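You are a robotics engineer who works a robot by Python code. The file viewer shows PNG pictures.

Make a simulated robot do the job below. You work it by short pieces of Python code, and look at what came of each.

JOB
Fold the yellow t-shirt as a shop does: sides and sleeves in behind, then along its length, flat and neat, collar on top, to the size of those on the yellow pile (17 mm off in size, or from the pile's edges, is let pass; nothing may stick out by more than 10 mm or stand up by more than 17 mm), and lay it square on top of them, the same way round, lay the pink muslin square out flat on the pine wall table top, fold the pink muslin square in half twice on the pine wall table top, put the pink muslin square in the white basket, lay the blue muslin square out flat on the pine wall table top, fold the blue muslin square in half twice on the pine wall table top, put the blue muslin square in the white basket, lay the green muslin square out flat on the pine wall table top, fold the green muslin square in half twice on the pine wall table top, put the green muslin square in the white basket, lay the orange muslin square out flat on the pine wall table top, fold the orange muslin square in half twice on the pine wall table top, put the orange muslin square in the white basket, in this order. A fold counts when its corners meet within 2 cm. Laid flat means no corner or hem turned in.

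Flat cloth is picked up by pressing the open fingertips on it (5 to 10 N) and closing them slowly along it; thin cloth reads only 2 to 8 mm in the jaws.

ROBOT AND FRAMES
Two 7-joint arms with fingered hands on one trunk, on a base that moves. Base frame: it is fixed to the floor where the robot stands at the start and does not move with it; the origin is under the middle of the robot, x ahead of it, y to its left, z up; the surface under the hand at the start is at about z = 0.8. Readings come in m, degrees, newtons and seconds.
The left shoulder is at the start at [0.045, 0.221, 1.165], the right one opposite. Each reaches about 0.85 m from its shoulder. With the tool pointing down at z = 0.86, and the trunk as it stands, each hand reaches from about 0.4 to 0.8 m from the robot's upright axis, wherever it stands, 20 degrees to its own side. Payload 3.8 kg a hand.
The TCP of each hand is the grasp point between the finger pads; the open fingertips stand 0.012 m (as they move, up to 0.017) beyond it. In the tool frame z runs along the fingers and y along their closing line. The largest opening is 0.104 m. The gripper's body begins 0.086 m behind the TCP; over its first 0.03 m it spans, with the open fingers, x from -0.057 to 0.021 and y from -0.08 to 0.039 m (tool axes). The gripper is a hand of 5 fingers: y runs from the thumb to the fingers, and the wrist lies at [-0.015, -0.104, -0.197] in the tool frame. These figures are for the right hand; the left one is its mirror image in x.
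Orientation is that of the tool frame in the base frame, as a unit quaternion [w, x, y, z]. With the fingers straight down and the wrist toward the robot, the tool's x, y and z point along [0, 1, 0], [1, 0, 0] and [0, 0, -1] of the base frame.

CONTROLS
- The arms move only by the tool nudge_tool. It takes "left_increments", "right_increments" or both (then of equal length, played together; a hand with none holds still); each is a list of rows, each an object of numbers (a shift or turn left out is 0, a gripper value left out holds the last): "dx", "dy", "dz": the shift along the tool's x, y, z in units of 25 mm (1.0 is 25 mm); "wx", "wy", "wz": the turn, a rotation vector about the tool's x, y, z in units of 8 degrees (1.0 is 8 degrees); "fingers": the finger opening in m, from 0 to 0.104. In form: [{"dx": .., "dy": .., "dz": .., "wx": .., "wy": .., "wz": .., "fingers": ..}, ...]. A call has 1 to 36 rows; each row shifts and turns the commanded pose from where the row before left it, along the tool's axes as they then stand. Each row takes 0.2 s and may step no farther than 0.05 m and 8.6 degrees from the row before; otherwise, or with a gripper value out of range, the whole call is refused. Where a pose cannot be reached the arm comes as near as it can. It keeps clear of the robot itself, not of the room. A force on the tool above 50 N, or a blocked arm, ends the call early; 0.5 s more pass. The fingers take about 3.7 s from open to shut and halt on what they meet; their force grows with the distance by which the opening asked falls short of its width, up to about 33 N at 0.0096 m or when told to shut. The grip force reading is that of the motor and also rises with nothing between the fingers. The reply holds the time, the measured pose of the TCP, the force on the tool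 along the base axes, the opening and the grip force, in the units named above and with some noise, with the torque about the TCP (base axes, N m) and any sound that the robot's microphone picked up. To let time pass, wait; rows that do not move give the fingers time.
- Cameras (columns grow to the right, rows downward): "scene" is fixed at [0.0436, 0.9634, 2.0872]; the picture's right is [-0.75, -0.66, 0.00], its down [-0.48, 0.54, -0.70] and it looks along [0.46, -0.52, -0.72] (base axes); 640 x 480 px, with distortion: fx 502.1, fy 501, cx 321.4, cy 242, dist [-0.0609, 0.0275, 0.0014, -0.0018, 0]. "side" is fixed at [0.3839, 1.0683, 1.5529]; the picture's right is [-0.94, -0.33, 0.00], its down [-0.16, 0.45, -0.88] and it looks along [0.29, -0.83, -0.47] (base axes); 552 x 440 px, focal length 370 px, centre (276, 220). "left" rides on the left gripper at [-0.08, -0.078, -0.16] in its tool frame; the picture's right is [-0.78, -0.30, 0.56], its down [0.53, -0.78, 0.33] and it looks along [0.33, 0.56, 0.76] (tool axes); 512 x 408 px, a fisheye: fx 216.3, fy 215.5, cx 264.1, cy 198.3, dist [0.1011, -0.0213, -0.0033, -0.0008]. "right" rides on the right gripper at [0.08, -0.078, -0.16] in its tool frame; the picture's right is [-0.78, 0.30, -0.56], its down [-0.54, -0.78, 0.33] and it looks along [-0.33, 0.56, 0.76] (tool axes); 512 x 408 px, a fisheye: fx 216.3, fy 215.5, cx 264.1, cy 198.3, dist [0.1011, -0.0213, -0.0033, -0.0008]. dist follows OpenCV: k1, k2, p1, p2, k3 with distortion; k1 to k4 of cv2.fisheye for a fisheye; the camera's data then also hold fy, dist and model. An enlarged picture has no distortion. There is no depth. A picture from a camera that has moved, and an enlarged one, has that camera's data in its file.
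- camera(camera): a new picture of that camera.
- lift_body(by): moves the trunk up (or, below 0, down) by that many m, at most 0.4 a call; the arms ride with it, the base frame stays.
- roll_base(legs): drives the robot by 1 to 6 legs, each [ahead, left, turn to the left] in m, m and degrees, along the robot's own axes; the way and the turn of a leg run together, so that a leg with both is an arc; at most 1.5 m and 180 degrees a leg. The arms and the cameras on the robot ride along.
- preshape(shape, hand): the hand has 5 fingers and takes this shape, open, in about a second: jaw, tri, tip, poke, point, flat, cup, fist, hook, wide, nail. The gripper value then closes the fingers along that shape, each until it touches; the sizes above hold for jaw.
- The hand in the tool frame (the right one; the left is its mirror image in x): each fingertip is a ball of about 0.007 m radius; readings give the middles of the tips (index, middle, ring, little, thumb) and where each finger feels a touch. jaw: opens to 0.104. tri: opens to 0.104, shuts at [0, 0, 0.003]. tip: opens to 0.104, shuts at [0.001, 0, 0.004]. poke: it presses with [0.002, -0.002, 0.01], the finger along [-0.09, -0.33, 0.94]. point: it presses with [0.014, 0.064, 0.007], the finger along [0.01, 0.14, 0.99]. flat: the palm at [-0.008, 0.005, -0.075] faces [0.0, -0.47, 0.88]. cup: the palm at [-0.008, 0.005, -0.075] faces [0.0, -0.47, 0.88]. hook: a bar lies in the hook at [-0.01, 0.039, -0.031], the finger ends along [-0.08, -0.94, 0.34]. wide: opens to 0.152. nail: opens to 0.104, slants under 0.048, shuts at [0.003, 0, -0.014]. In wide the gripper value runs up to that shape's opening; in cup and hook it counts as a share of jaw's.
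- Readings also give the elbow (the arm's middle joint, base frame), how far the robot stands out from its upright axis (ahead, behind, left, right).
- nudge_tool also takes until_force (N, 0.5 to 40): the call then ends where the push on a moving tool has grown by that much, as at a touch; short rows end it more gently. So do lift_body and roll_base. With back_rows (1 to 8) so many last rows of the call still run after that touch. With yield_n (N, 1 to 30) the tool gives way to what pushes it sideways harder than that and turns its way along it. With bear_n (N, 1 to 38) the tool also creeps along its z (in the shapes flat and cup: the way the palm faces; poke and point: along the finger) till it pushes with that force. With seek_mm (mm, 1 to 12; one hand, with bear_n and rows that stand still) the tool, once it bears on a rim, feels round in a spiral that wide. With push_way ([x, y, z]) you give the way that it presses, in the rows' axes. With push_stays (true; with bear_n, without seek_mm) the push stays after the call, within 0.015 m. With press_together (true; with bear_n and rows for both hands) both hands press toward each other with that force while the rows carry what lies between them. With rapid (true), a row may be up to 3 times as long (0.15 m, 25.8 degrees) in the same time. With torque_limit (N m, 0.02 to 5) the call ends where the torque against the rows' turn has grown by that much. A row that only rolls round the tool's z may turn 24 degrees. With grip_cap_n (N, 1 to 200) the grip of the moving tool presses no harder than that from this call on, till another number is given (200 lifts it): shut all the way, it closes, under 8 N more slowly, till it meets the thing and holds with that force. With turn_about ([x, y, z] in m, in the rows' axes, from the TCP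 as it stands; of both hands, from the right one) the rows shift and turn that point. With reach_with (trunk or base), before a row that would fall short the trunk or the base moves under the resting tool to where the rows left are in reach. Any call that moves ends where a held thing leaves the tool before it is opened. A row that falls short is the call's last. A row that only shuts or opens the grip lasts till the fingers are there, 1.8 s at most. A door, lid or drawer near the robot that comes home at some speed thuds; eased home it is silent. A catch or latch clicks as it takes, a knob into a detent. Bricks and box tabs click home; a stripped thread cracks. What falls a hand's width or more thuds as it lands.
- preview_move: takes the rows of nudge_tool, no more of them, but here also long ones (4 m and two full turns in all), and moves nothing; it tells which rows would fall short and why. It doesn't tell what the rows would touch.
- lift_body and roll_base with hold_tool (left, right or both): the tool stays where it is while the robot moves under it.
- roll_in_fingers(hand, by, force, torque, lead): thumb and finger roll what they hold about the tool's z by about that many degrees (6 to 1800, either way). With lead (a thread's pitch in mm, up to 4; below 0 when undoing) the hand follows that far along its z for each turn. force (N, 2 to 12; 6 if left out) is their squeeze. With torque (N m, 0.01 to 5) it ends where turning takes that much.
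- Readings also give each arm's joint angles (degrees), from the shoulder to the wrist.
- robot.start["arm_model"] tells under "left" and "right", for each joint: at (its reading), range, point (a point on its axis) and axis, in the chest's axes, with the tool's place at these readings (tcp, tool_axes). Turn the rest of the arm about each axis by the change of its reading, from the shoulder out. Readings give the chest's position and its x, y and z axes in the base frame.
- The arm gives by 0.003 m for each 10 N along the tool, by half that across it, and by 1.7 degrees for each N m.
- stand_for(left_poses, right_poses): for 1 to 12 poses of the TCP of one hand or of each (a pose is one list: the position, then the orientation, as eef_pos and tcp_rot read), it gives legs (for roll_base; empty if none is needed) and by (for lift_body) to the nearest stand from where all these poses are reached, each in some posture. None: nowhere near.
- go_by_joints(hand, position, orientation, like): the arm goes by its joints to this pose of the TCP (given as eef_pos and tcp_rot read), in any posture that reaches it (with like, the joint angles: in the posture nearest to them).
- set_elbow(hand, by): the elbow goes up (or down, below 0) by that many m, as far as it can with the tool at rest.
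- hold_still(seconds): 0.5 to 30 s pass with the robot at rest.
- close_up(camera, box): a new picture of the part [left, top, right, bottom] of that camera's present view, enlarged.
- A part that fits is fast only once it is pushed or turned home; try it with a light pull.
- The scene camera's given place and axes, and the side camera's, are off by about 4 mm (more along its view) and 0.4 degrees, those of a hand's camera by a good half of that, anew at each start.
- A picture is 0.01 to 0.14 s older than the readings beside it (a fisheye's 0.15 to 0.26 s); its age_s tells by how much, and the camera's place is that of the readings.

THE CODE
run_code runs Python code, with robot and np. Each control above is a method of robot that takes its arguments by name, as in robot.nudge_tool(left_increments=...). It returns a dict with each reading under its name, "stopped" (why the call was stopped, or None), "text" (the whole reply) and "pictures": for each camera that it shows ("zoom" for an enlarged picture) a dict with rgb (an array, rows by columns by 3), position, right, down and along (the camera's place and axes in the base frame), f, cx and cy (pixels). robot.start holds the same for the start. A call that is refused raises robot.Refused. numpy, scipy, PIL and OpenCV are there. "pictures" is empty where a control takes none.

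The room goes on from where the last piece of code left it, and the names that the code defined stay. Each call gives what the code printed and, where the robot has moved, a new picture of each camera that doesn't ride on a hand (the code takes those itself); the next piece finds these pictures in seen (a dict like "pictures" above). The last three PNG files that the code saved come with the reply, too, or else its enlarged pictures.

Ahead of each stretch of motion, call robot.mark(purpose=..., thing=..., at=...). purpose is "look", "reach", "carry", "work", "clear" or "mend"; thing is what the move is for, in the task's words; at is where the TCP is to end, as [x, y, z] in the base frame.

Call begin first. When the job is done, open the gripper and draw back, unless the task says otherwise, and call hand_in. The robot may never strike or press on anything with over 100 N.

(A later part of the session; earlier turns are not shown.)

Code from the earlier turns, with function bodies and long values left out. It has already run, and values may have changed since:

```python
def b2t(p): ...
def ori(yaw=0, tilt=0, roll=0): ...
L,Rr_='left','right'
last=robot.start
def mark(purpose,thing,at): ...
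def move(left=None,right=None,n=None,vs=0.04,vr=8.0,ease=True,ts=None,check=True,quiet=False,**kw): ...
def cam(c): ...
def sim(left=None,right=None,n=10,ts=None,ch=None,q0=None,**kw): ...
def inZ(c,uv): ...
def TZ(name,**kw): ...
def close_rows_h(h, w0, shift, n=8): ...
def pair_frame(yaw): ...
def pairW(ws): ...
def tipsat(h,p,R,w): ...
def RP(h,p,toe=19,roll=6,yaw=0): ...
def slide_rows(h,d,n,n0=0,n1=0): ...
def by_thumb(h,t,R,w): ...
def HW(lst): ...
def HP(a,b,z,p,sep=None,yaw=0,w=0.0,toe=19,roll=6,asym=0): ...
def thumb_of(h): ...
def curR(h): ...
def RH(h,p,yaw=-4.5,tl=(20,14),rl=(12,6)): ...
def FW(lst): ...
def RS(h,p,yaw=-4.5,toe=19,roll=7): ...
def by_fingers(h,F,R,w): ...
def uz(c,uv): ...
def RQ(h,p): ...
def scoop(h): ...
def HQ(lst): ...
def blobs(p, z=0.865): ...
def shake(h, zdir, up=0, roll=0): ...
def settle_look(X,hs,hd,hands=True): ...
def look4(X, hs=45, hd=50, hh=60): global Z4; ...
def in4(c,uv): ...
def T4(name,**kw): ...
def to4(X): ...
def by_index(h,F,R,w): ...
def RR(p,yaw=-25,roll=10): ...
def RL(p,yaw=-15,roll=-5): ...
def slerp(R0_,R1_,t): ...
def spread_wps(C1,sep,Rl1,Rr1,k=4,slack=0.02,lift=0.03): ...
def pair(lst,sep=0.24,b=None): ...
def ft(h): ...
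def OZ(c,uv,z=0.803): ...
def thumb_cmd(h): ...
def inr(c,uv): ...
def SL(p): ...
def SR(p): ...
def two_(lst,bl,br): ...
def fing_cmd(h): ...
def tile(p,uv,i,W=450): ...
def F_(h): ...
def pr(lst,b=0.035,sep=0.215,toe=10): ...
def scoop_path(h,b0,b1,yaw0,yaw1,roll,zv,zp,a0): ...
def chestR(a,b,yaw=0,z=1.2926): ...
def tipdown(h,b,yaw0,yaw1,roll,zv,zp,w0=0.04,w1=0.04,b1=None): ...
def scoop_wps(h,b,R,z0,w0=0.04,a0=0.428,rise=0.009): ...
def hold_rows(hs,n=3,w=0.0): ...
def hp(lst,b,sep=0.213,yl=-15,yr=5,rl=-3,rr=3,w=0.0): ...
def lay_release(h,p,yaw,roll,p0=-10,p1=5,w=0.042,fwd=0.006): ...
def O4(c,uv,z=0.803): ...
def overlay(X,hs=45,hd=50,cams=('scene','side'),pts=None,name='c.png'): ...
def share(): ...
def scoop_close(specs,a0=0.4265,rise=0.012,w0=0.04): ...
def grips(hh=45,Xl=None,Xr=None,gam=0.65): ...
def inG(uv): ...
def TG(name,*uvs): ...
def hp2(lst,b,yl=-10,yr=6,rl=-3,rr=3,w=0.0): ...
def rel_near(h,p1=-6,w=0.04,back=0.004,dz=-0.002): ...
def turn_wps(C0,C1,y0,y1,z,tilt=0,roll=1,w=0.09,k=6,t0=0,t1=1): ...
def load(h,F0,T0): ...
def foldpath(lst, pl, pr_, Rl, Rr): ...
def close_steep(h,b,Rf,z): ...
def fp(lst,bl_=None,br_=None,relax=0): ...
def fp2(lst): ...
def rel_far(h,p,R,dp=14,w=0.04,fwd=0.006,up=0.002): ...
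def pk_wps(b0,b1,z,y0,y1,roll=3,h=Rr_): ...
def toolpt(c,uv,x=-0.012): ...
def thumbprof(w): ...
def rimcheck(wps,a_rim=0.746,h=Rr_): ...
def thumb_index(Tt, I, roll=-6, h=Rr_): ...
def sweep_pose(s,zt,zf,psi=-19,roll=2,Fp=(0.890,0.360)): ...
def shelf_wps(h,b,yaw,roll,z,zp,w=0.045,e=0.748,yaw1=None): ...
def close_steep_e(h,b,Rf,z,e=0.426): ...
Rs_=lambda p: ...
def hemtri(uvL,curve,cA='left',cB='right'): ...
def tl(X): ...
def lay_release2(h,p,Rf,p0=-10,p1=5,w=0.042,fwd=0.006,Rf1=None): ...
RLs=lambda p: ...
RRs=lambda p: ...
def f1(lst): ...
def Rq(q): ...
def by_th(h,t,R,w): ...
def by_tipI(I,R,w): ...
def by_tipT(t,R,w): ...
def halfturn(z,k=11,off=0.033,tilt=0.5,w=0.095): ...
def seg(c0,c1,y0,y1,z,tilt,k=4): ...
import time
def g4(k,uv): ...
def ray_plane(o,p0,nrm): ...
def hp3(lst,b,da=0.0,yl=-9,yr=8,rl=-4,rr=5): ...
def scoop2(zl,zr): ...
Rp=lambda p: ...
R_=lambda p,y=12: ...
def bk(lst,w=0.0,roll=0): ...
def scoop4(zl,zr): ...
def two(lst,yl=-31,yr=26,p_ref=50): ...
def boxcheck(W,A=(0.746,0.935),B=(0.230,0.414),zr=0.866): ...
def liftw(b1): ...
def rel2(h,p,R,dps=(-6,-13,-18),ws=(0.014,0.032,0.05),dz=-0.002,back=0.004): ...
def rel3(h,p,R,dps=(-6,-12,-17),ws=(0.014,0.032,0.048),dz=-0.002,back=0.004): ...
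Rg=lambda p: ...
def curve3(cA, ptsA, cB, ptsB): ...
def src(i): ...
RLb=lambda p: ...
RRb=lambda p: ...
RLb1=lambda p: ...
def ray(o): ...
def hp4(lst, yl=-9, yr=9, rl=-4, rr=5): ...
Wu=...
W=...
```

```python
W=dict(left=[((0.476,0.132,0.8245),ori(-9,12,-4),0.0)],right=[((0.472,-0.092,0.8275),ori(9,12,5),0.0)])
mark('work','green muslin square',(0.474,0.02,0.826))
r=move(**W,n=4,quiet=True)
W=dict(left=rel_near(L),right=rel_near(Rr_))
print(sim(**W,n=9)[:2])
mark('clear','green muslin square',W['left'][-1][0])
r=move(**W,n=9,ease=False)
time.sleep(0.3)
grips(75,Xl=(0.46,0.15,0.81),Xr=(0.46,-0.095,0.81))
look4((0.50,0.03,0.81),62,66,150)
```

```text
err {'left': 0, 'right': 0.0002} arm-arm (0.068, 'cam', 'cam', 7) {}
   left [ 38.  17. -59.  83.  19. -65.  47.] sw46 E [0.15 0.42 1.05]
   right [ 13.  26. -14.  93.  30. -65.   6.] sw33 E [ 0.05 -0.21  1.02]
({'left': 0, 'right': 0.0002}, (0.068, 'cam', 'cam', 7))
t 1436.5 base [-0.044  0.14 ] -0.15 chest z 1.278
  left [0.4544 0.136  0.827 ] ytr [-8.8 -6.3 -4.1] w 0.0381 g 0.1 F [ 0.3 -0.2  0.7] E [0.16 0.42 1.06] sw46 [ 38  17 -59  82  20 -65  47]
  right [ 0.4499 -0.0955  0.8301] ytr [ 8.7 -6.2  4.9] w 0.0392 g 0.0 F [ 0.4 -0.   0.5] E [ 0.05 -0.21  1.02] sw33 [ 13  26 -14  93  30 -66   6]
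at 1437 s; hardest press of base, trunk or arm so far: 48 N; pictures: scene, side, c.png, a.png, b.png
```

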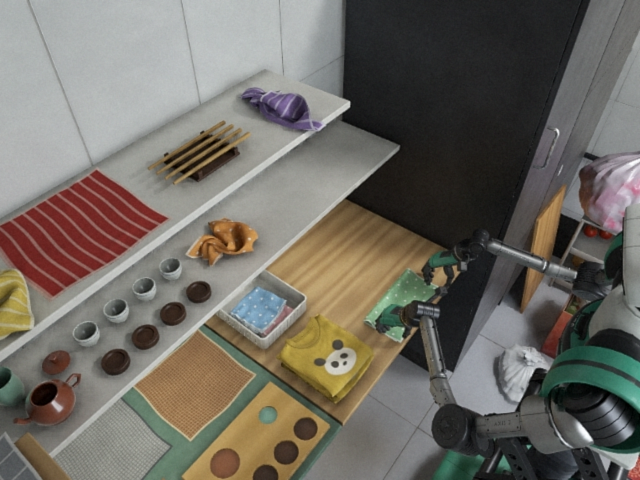

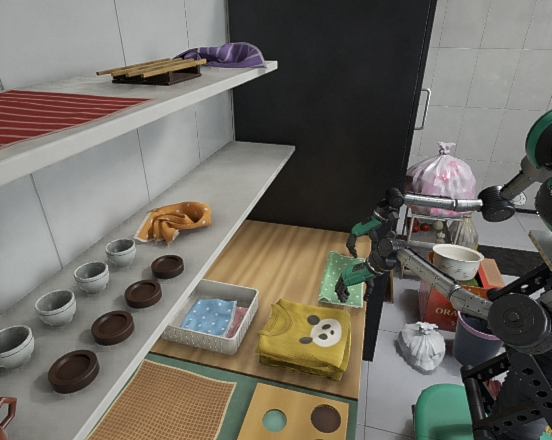

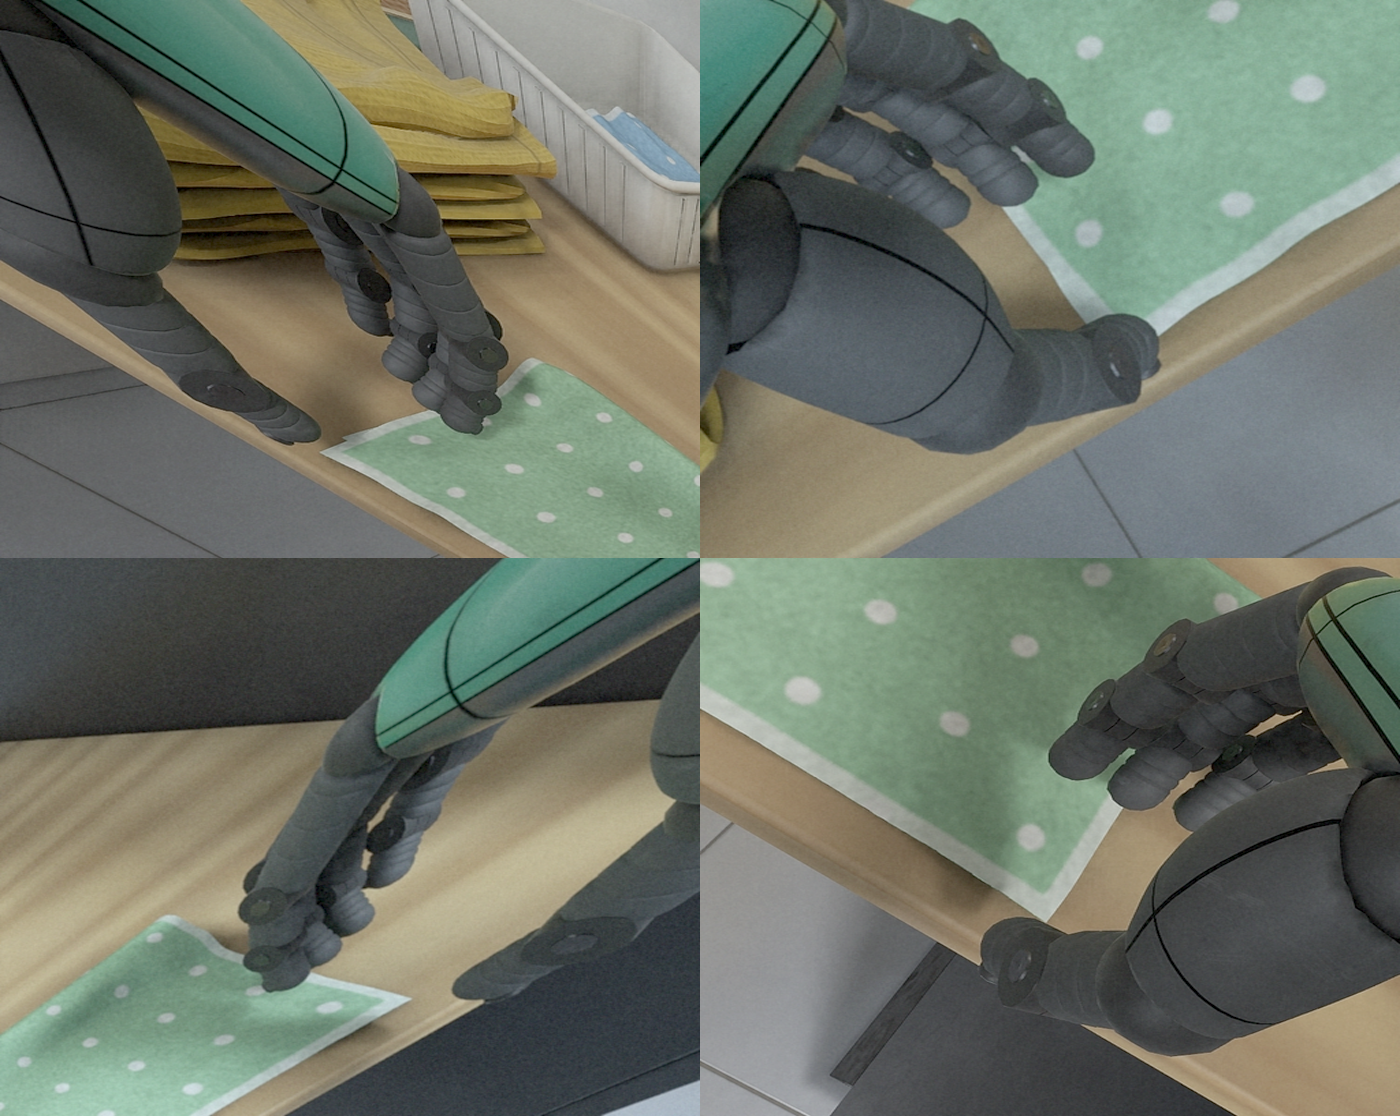

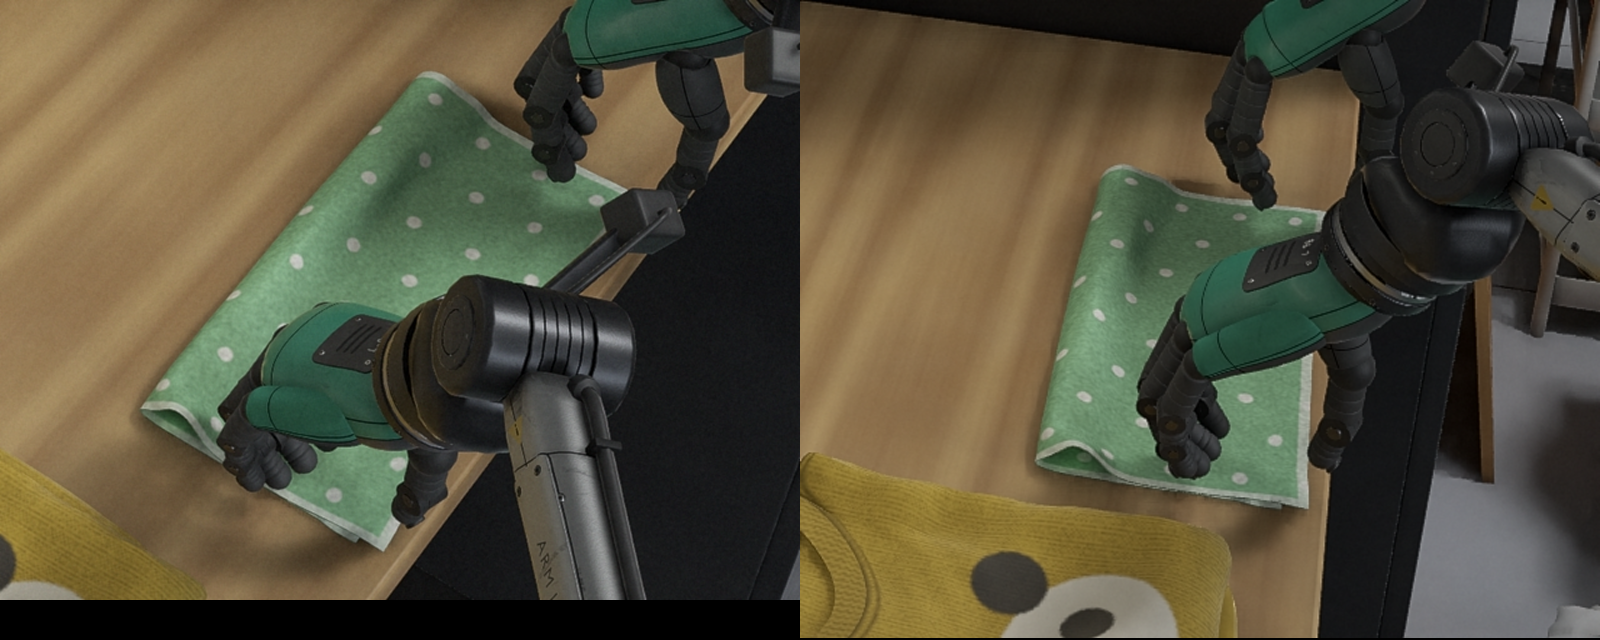

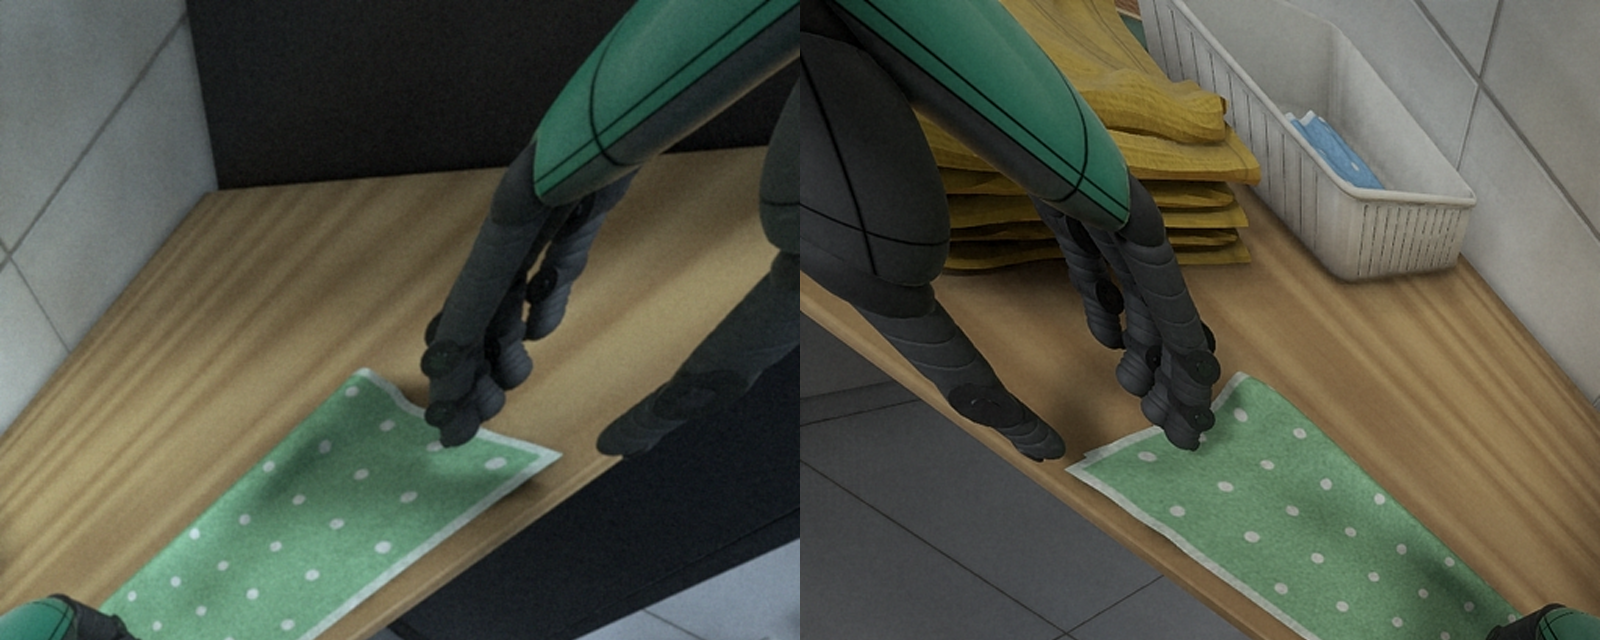

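```python
TL_=T4('TL',scene=(385,550),side=(1308,508),right=(1065,469))
T4('BL',scene=(355,543),side=(1282,509))
TR_=O4('left',(564,455),0.806)
T4('foldL',scene=(141,408),side=(1036,463)); T4('foldR',scene=(422,74),side=(1108,168))
for nm,s_,d_ in (('r4',(435,99),(1131,181)),('r3',(483,143),(1181,209)),('r2',(539,176),(1239,216)),('r1',(597,201),(1297,221)),('l1',(334,495),(1240,479)),('l3',(216,423),(1117,454))): T4(nm,scene=s_,side=d_)
```

```text
TL [0.4343 0.1534 0.8014] [array([-0.1,  0.7]), array([ 0.9, -0.1]), array([ 1. , -0.2])]
BL [0.4472 0.1591 0.8026] [array([0.2, 0.2]), array([ 0. , -0.1])]
left (564, 455) [ 0.4323 -0.1064  0.806 ]
foldL [0.569  0.1575 0.8035] [array([0.5, 0.8]), array([-0.4, -0.5])]
foldR [ 0.5684 -0.1033  0.8143] [array([-0.2, -0.4]), array([0.4, 0.3])]
r4 [ 0.5535 -0.0912  0.8155] [array([ 0. , -0.1]), array([0.2, 0.1])]
r3 [ 0.5231 -0.0928  0.8   ] [array([0.2, 0.2]), array([ 0., -0.])]
r2 [ 0.4887 -0.0889  0.8032] [array([-0.3, -0.7]), array([0.6, 0.5])]
r1 [ 0.456  -0.0909  0.8047] [array([0.1, 0.1]), array([0.1, 0. ])]
l1 [0.469  0.1425 0.8028] [array([0.2, 0.3]), array([-0.1, -0.1])]
l3 [0.5312 0.1492 0.8122] [array([1.6, 3.1]), array([-1.9, -1.9])]
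at 1437 s; hardest press of base, trunk or arm so far: 48 N; pictures: none, as the robot has not moved
```

```python
Rl9=ori(-6,-10,-2); Rr9=ori(6,-10,3); w9=0.03
zl9,zr9=0.8115,0.815
def pf9(a,dz): return [by_fingers(L,(a-0.003,0.113,zl9+dz),Rl9,w9)],[by_fingers(Rr_,(a+0.002,-0.062,zr9+dz),Rr9,w9)]
wl=[];wr=[]
for a_,dz_ in ((0.50,0.027),(0.545,0.024),(0.550,0.0)):
    l_,r_=pf9(a_,dz_); wl+=l_; wr+=r_
print(tipsat(L,*wl[-1]).round(3),tipsat(Rr_,*wr[-1]).round(3))
e=sim(left=wl,right=wr,n=10)
if e[1][0]>0.004:
    mark('mend','green muslin square',wl[-1][0])
    r=move(left=wl,right=wr,n=10,ts=[0.3,0.65,1])
    look4((0.52,0.03,0.81),62,66,150)
```

```text
[[0.546 0.107 0.812]
 [0.548 0.124 0.811]
 [0.552 0.141 0.814]
 [0.555 0.156 0.829]
 [0.503 0.118 0.821]] [[ 0.551 -0.056  0.815]
 [ 0.553 -0.073  0.814]
 [ 0.557 -0.09   0.817]
 [ 0.56  -0.105  0.831]
 [ 0.508 -0.067  0.825]]
err {'left': 0.0002, 'right': 0.0002} arm-arm (-0.004, 'cam', 'cam', 4) {}
   left [ 50.   1. -58.  50.  25. -60.  40.] sw45 E [0.2  0.34 1.09]
   right [ 33.  16. -21.  67.  24. -65.   7.] sw27 E [ 0.14 -0.15  1.05]
at 1437 s; hardest press of base, trunk or arm so far: 48 N; pictures: none, as the robot has not moved
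```

```python
Rl9=ori(-12,-10,-4); Rr9=ori(12,-10,5)
def pf9(a,dz): return [by_fingers(L,(a-0.005,0.116,zl9+dz),Rl9,w9)],[by_fingers(Rr_,(a,-0.064,zr9+dz),Rr9,w9)]
wl=[];wr=[]
for a_,dz_ in ((0.50,0.027),(0.545,0.024),(0.550,0.0)):
    l_,r_=pf9(a_,dz_); wl+=l_; wr+=r_
print(tipsat(L,*wl[-1]).round(3),tipsat(Rr_,*wr[-1]).round(3))
e=sim(left=wl,right=wr,n=10)
if e[1][0]>0.006:
    mark('mend','green muslin square',wl[-1][0])
    r=move(left=wl,right=wr,n=10,ts=[0.3,0.65,1])
    look4((0.52,0.03,0.81),62,66,150)
```

```text
[[0.544 0.11  0.812]
 [0.547 0.127 0.811]
 [0.553 0.143 0.813]
 [0.557 0.159 0.827]
 [0.502 0.126 0.821]] [[ 0.549 -0.058  0.816]
 [ 0.552 -0.075  0.814]
 [ 0.558 -0.091  0.816]
 [ 0.562 -0.107  0.83 ]
 [ 0.507 -0.074  0.825]]
err {'left': 0.0001, 'right': 0.0002} arm-arm (0.031, 'cam', 'cam', 9) {}
   left [ 50.   4. -57.  52.  31. -57.  32.] sw46 E [0.2  0.35 1.09]
   right [ 34.  18. -21.  65.  31. -64.  -2.] sw28 E [ 0.14 -0.16  1.05]
t 1439.0 base [-0.044  0.14 ] -0.15 chest z 1.278
  left [0.5244 0.121  0.819 ] ytr [-12.  -10.1  -3.9] w 0.0301 g 0.1 F [0.4 0.3 0.7] E [0.2  0.35 1.09] sw45 [ 49   4 -57  52  30 -58  32]
  right [ 0.5294 -0.0687  0.8227] ytr [ 12.2 -10.3   5.1] w 0.0308 g 0.1 F [0.5 0.1 0.8] E [ 0.14 -0.16  1.05] sw28 [ 34  18 -21  65  31 -65  -2]
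at 1439 s; hardest press of base, trunk or arm so far: 48 N; pictures: scene, side, a.png, b.png
```

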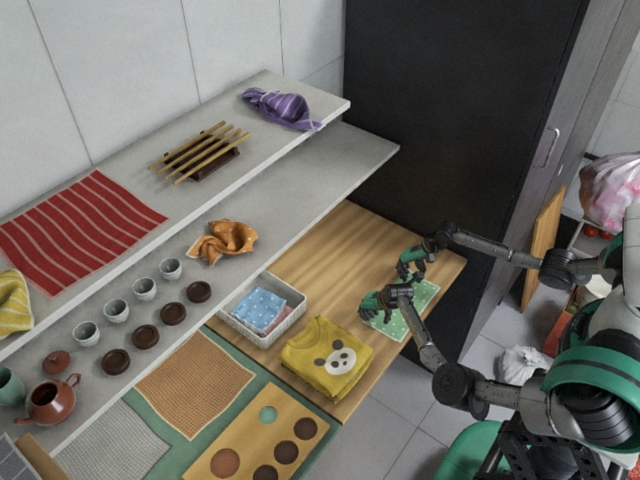

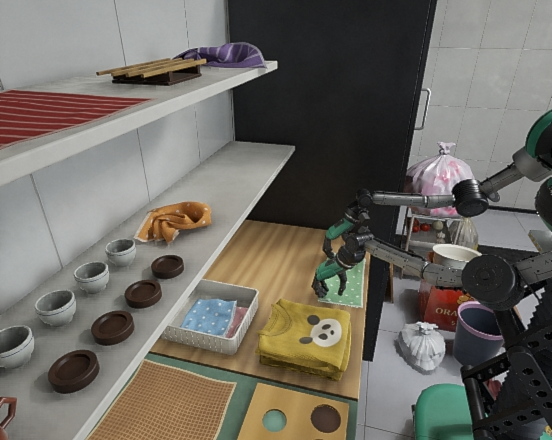

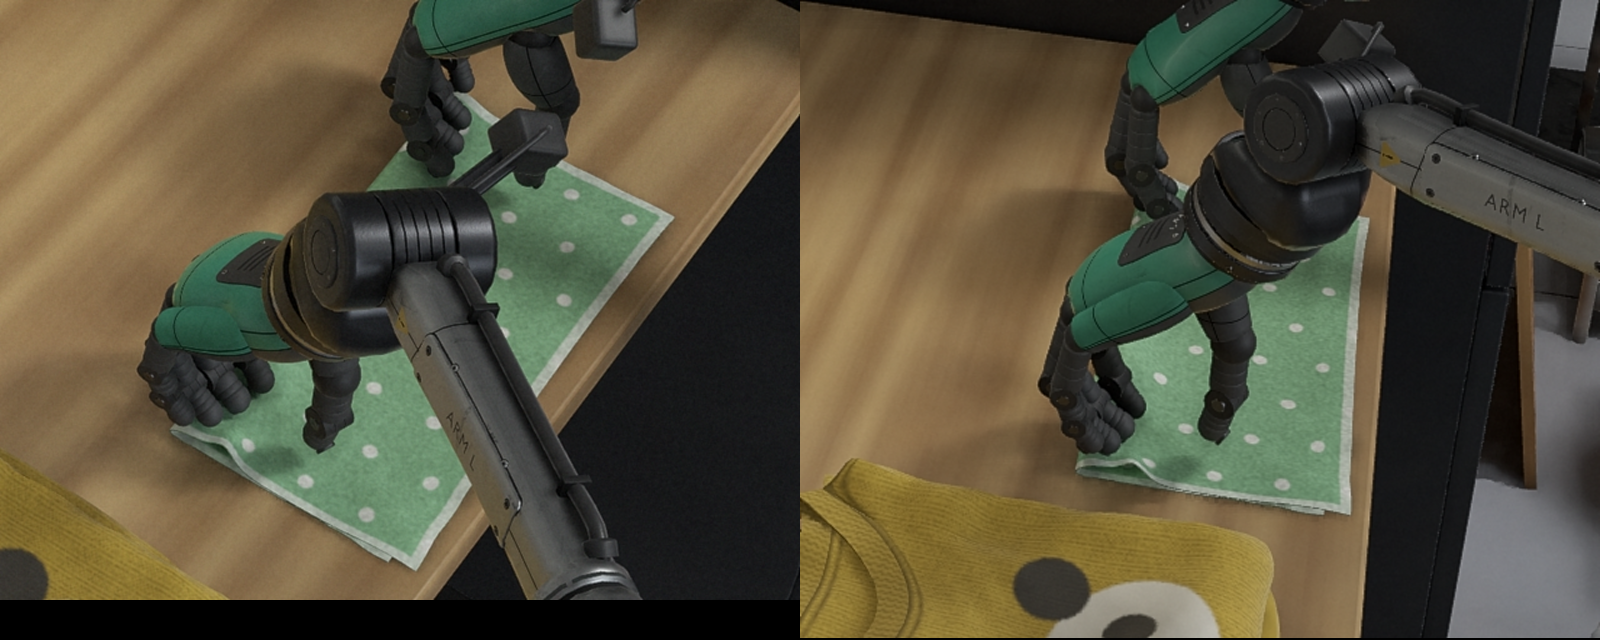

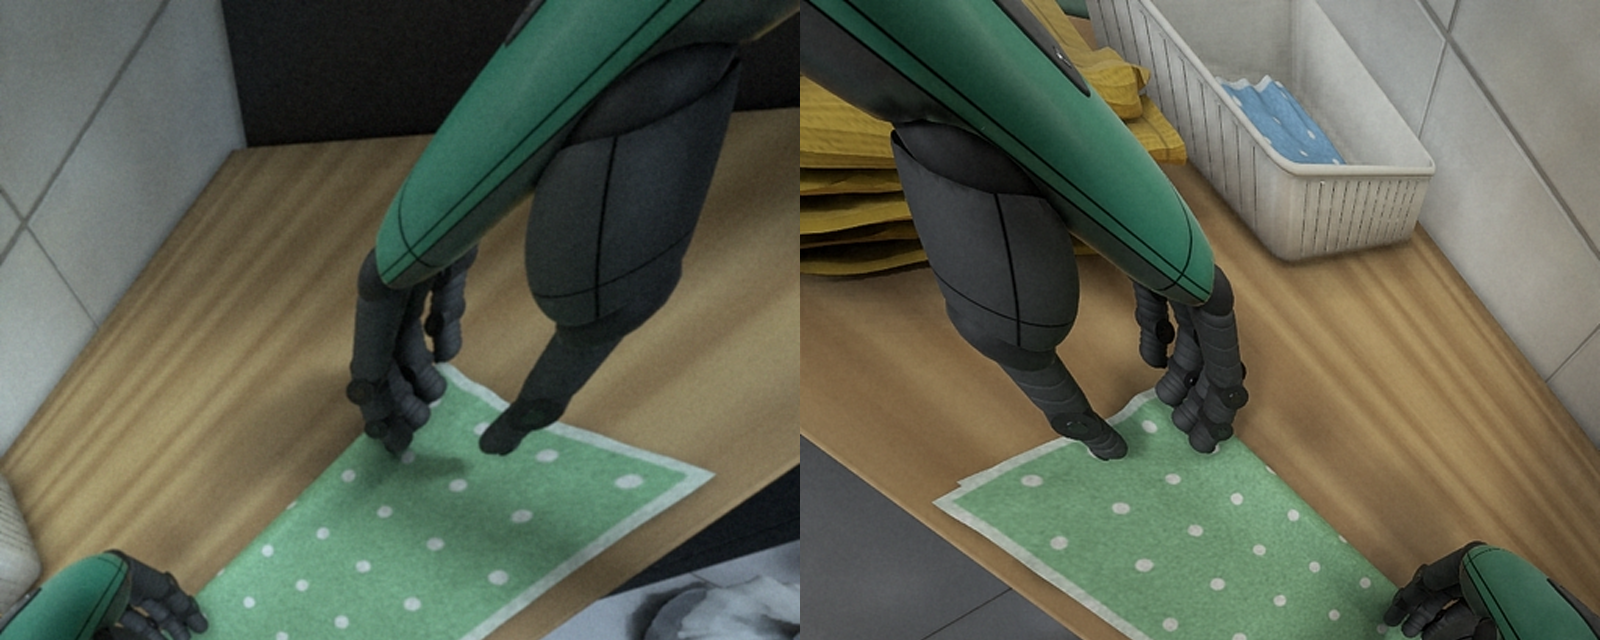

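```python
T4('TL',scene=(416,570),side=(1351,514)); T4('BL',scene=(389,561),side=(1323,514)); T4('TR',scene=(675,216),side=(1369,218))
l_,r_=pf9(0.565,0.0)
r=move(left=l_,right=r_,n=6)
look4((0.52,0.03,0.81),62,66,150)
```

```text
TL [0.4347 0.1541 0.8019] [array([0.2, 0.2]), array([ 0. , -0.1])]
BL [0.4477 0.1569 0.8011] [array([-0. , -0.1]), array([0.2, 0.2])]
TR [ 0.4397 -0.1104  0.8011] [array([0.2, 0.2]), array([ 0., -0.])]
t 1440.7 base [-0.044  0.14 ] -0.15 chest z 1.278
  left [0.5396 0.1202 0.8186] ytr [-12.   -9.9  -3.8] w 0.0301 g 0.1 F [ 0.3 -0.   0.8] E [0.21 0.34 1.1 ] sw45 [ 52   0 -56  45  31 -55  28]
  right [ 0.5449 -0.0689  0.822 ] ytr [ 12.  -10.3   5.1] w 0.0308 g 0.0 F [0.5 0.2 0.5] E [ 0.16 -0.15  1.06] sw27 [ 37  16 -21  59  31 -63  -4]
at 1441 s; hardest press of base, trunk or arm so far: 48 N; pictures: scene, side, a.png, b.png
```

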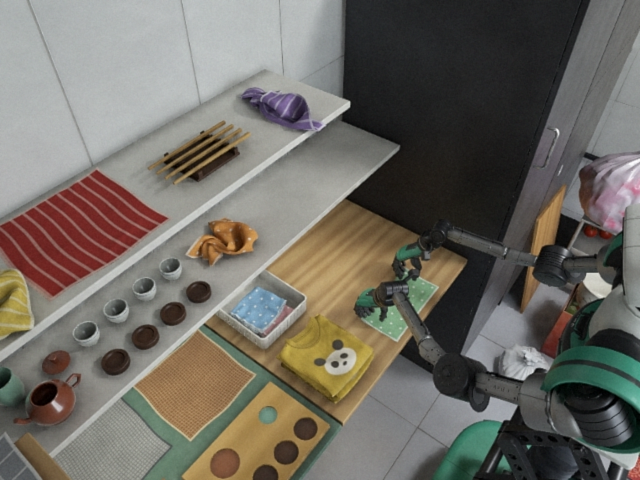

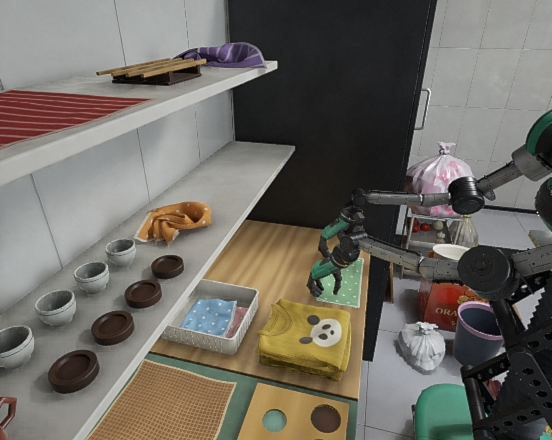

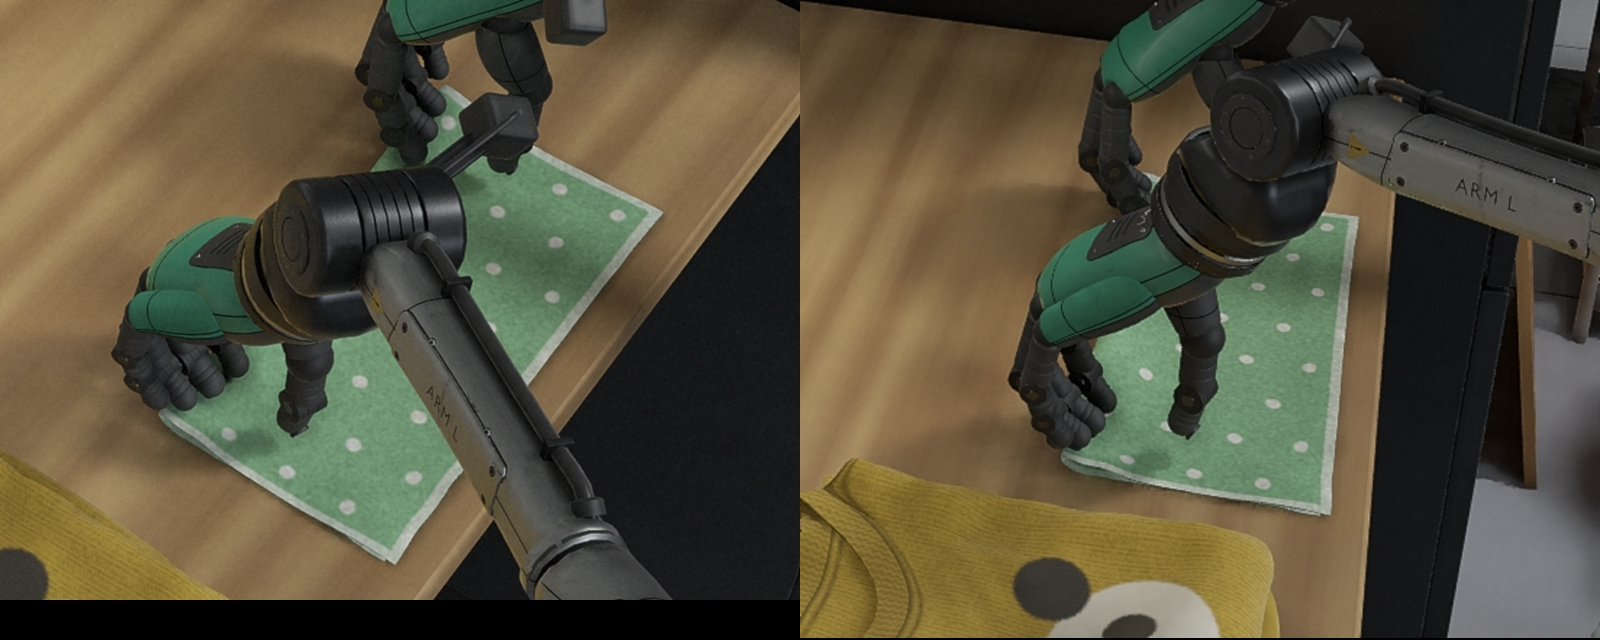

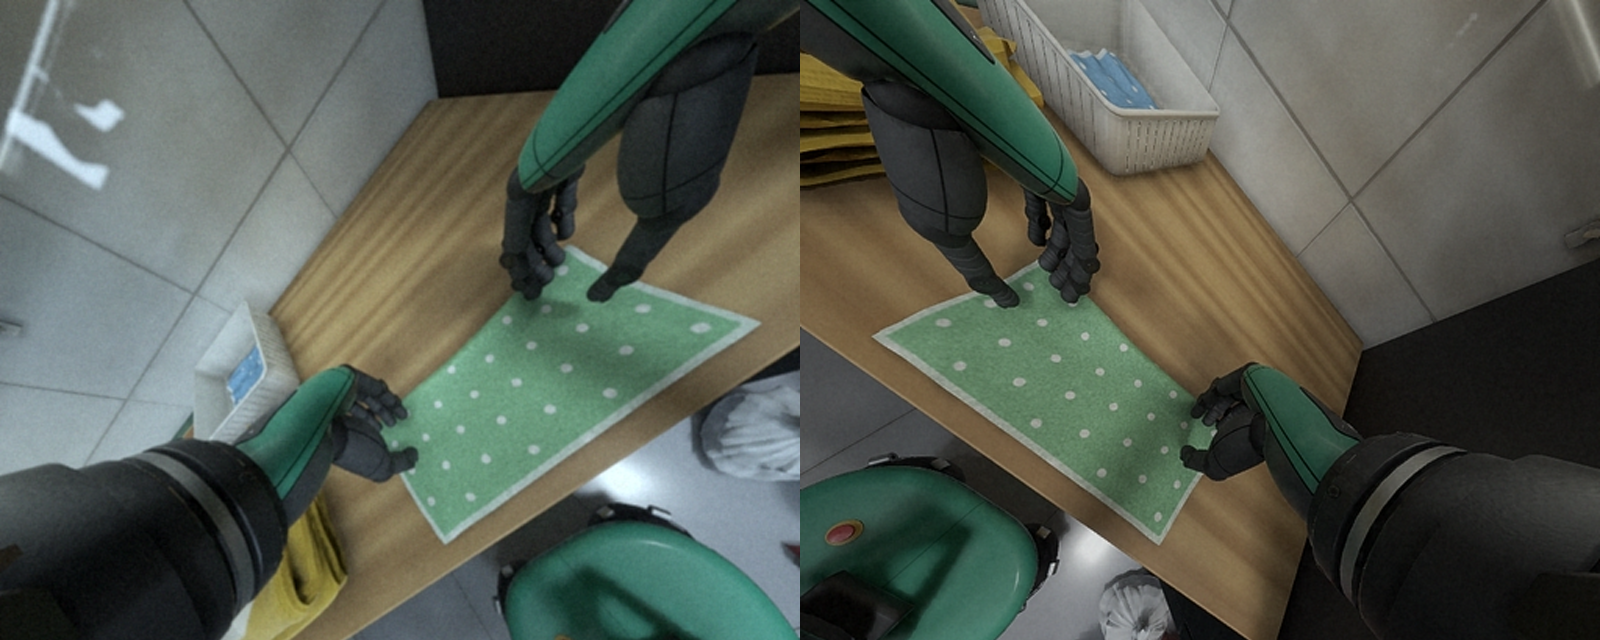

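```python
T4('TL',scene=(398,563),side=(1330,514)); T4('BL',scene=(388,561),side=(1323,516)); T4('TR',scene=(664,213),side=(1358,217))
grips(45,Xl=(0.45,0.155,0.803),Xr=(0.45,-0.105,0.803))
```

```text
TL [0.4443 0.1542 0.7995] [array([-0.1, -0.3]), array([0.3, 0.3])]
BL [0.4479 0.157  0.8002] [array([0.3, 0.5]), array([-0.2, -0.3])]
TR [ 0.4456 -0.109   0.8013] [array([-0.2, -0.5]), array([0.5, 0.4])]
at 1441 s; hardest press of base, trunk or arm so far: 48 N; pictures: c.png
```

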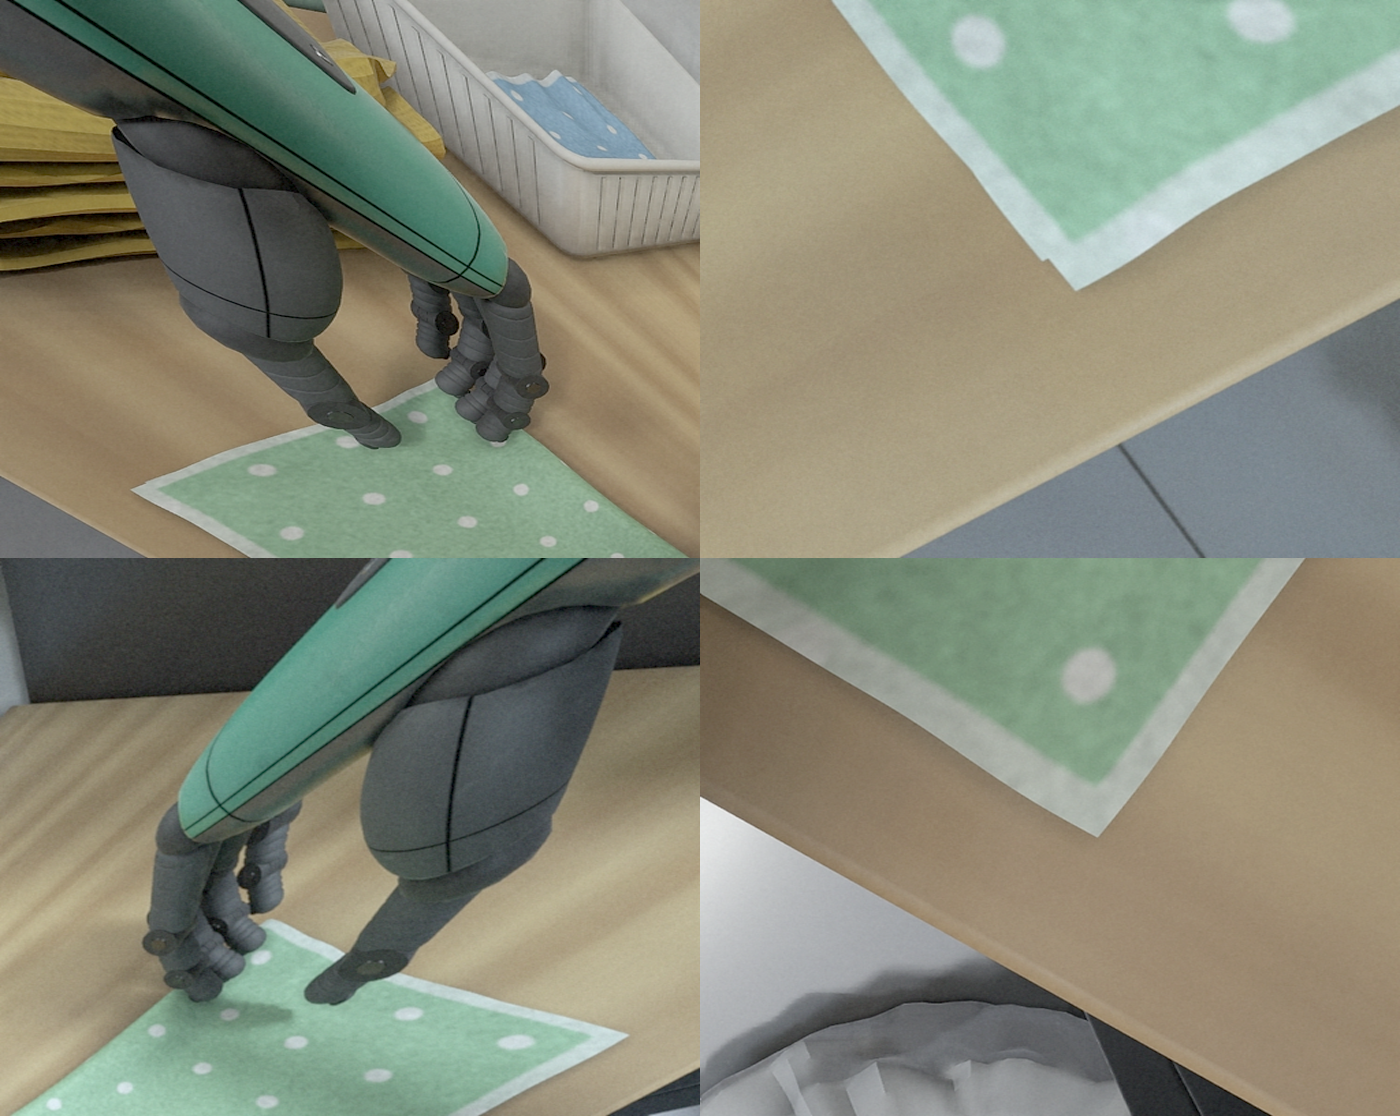

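```python
F0={h:b2t(last[h+'_force']) for h in(L,Rr_)}; T0={h:b2t(last[h+'_ft_torque']) for h in(L,Rr_)}
wl=[pf9(0.569,-0.001)[0][0],pf9(0.570,-0.007)[0][0]]
wr=[pf9(0.573,-0.002)[1][0],pf9(0.574,-0.0065)[1][0]]
r=move(left=wl,right=wr,n=7)
for h in(L,Rr_): load(h,F0[h],T0[h])
look4((0.52,0.03,0.81),62,66,150)
```

```text
t 1442.4 base [-0.044  0.14 ] -0.15 chest z 1.278
  left [0.5449 0.1205 0.8143] ytr [-12.  -10.   -4.3] w 0.0301 g 0.1 F [1.  0.2 4.4] E [0.21 0.33 1.11] sw44 [ 53  -1 -55  40  32 -53  26]
  right [ 0.5532 -0.0694  0.817 ] ytr [12.1 -9.6  4.9] w 0.0308 g 0.1 F [ 0.5 -0.   1.8] E [ 0.17 -0.15  1.07] sw27 [ 39  15 -21  55  31 -61  -5]
left Fz 3.6 load at tool x,y [0.001 0.005]
right Fz 1.3 load at tool x,y [-0.009  0.029]
at 1442 s; hardest press of base, trunk or arm so far: 48 N; pictures: scene, side, a.png, b.png
```

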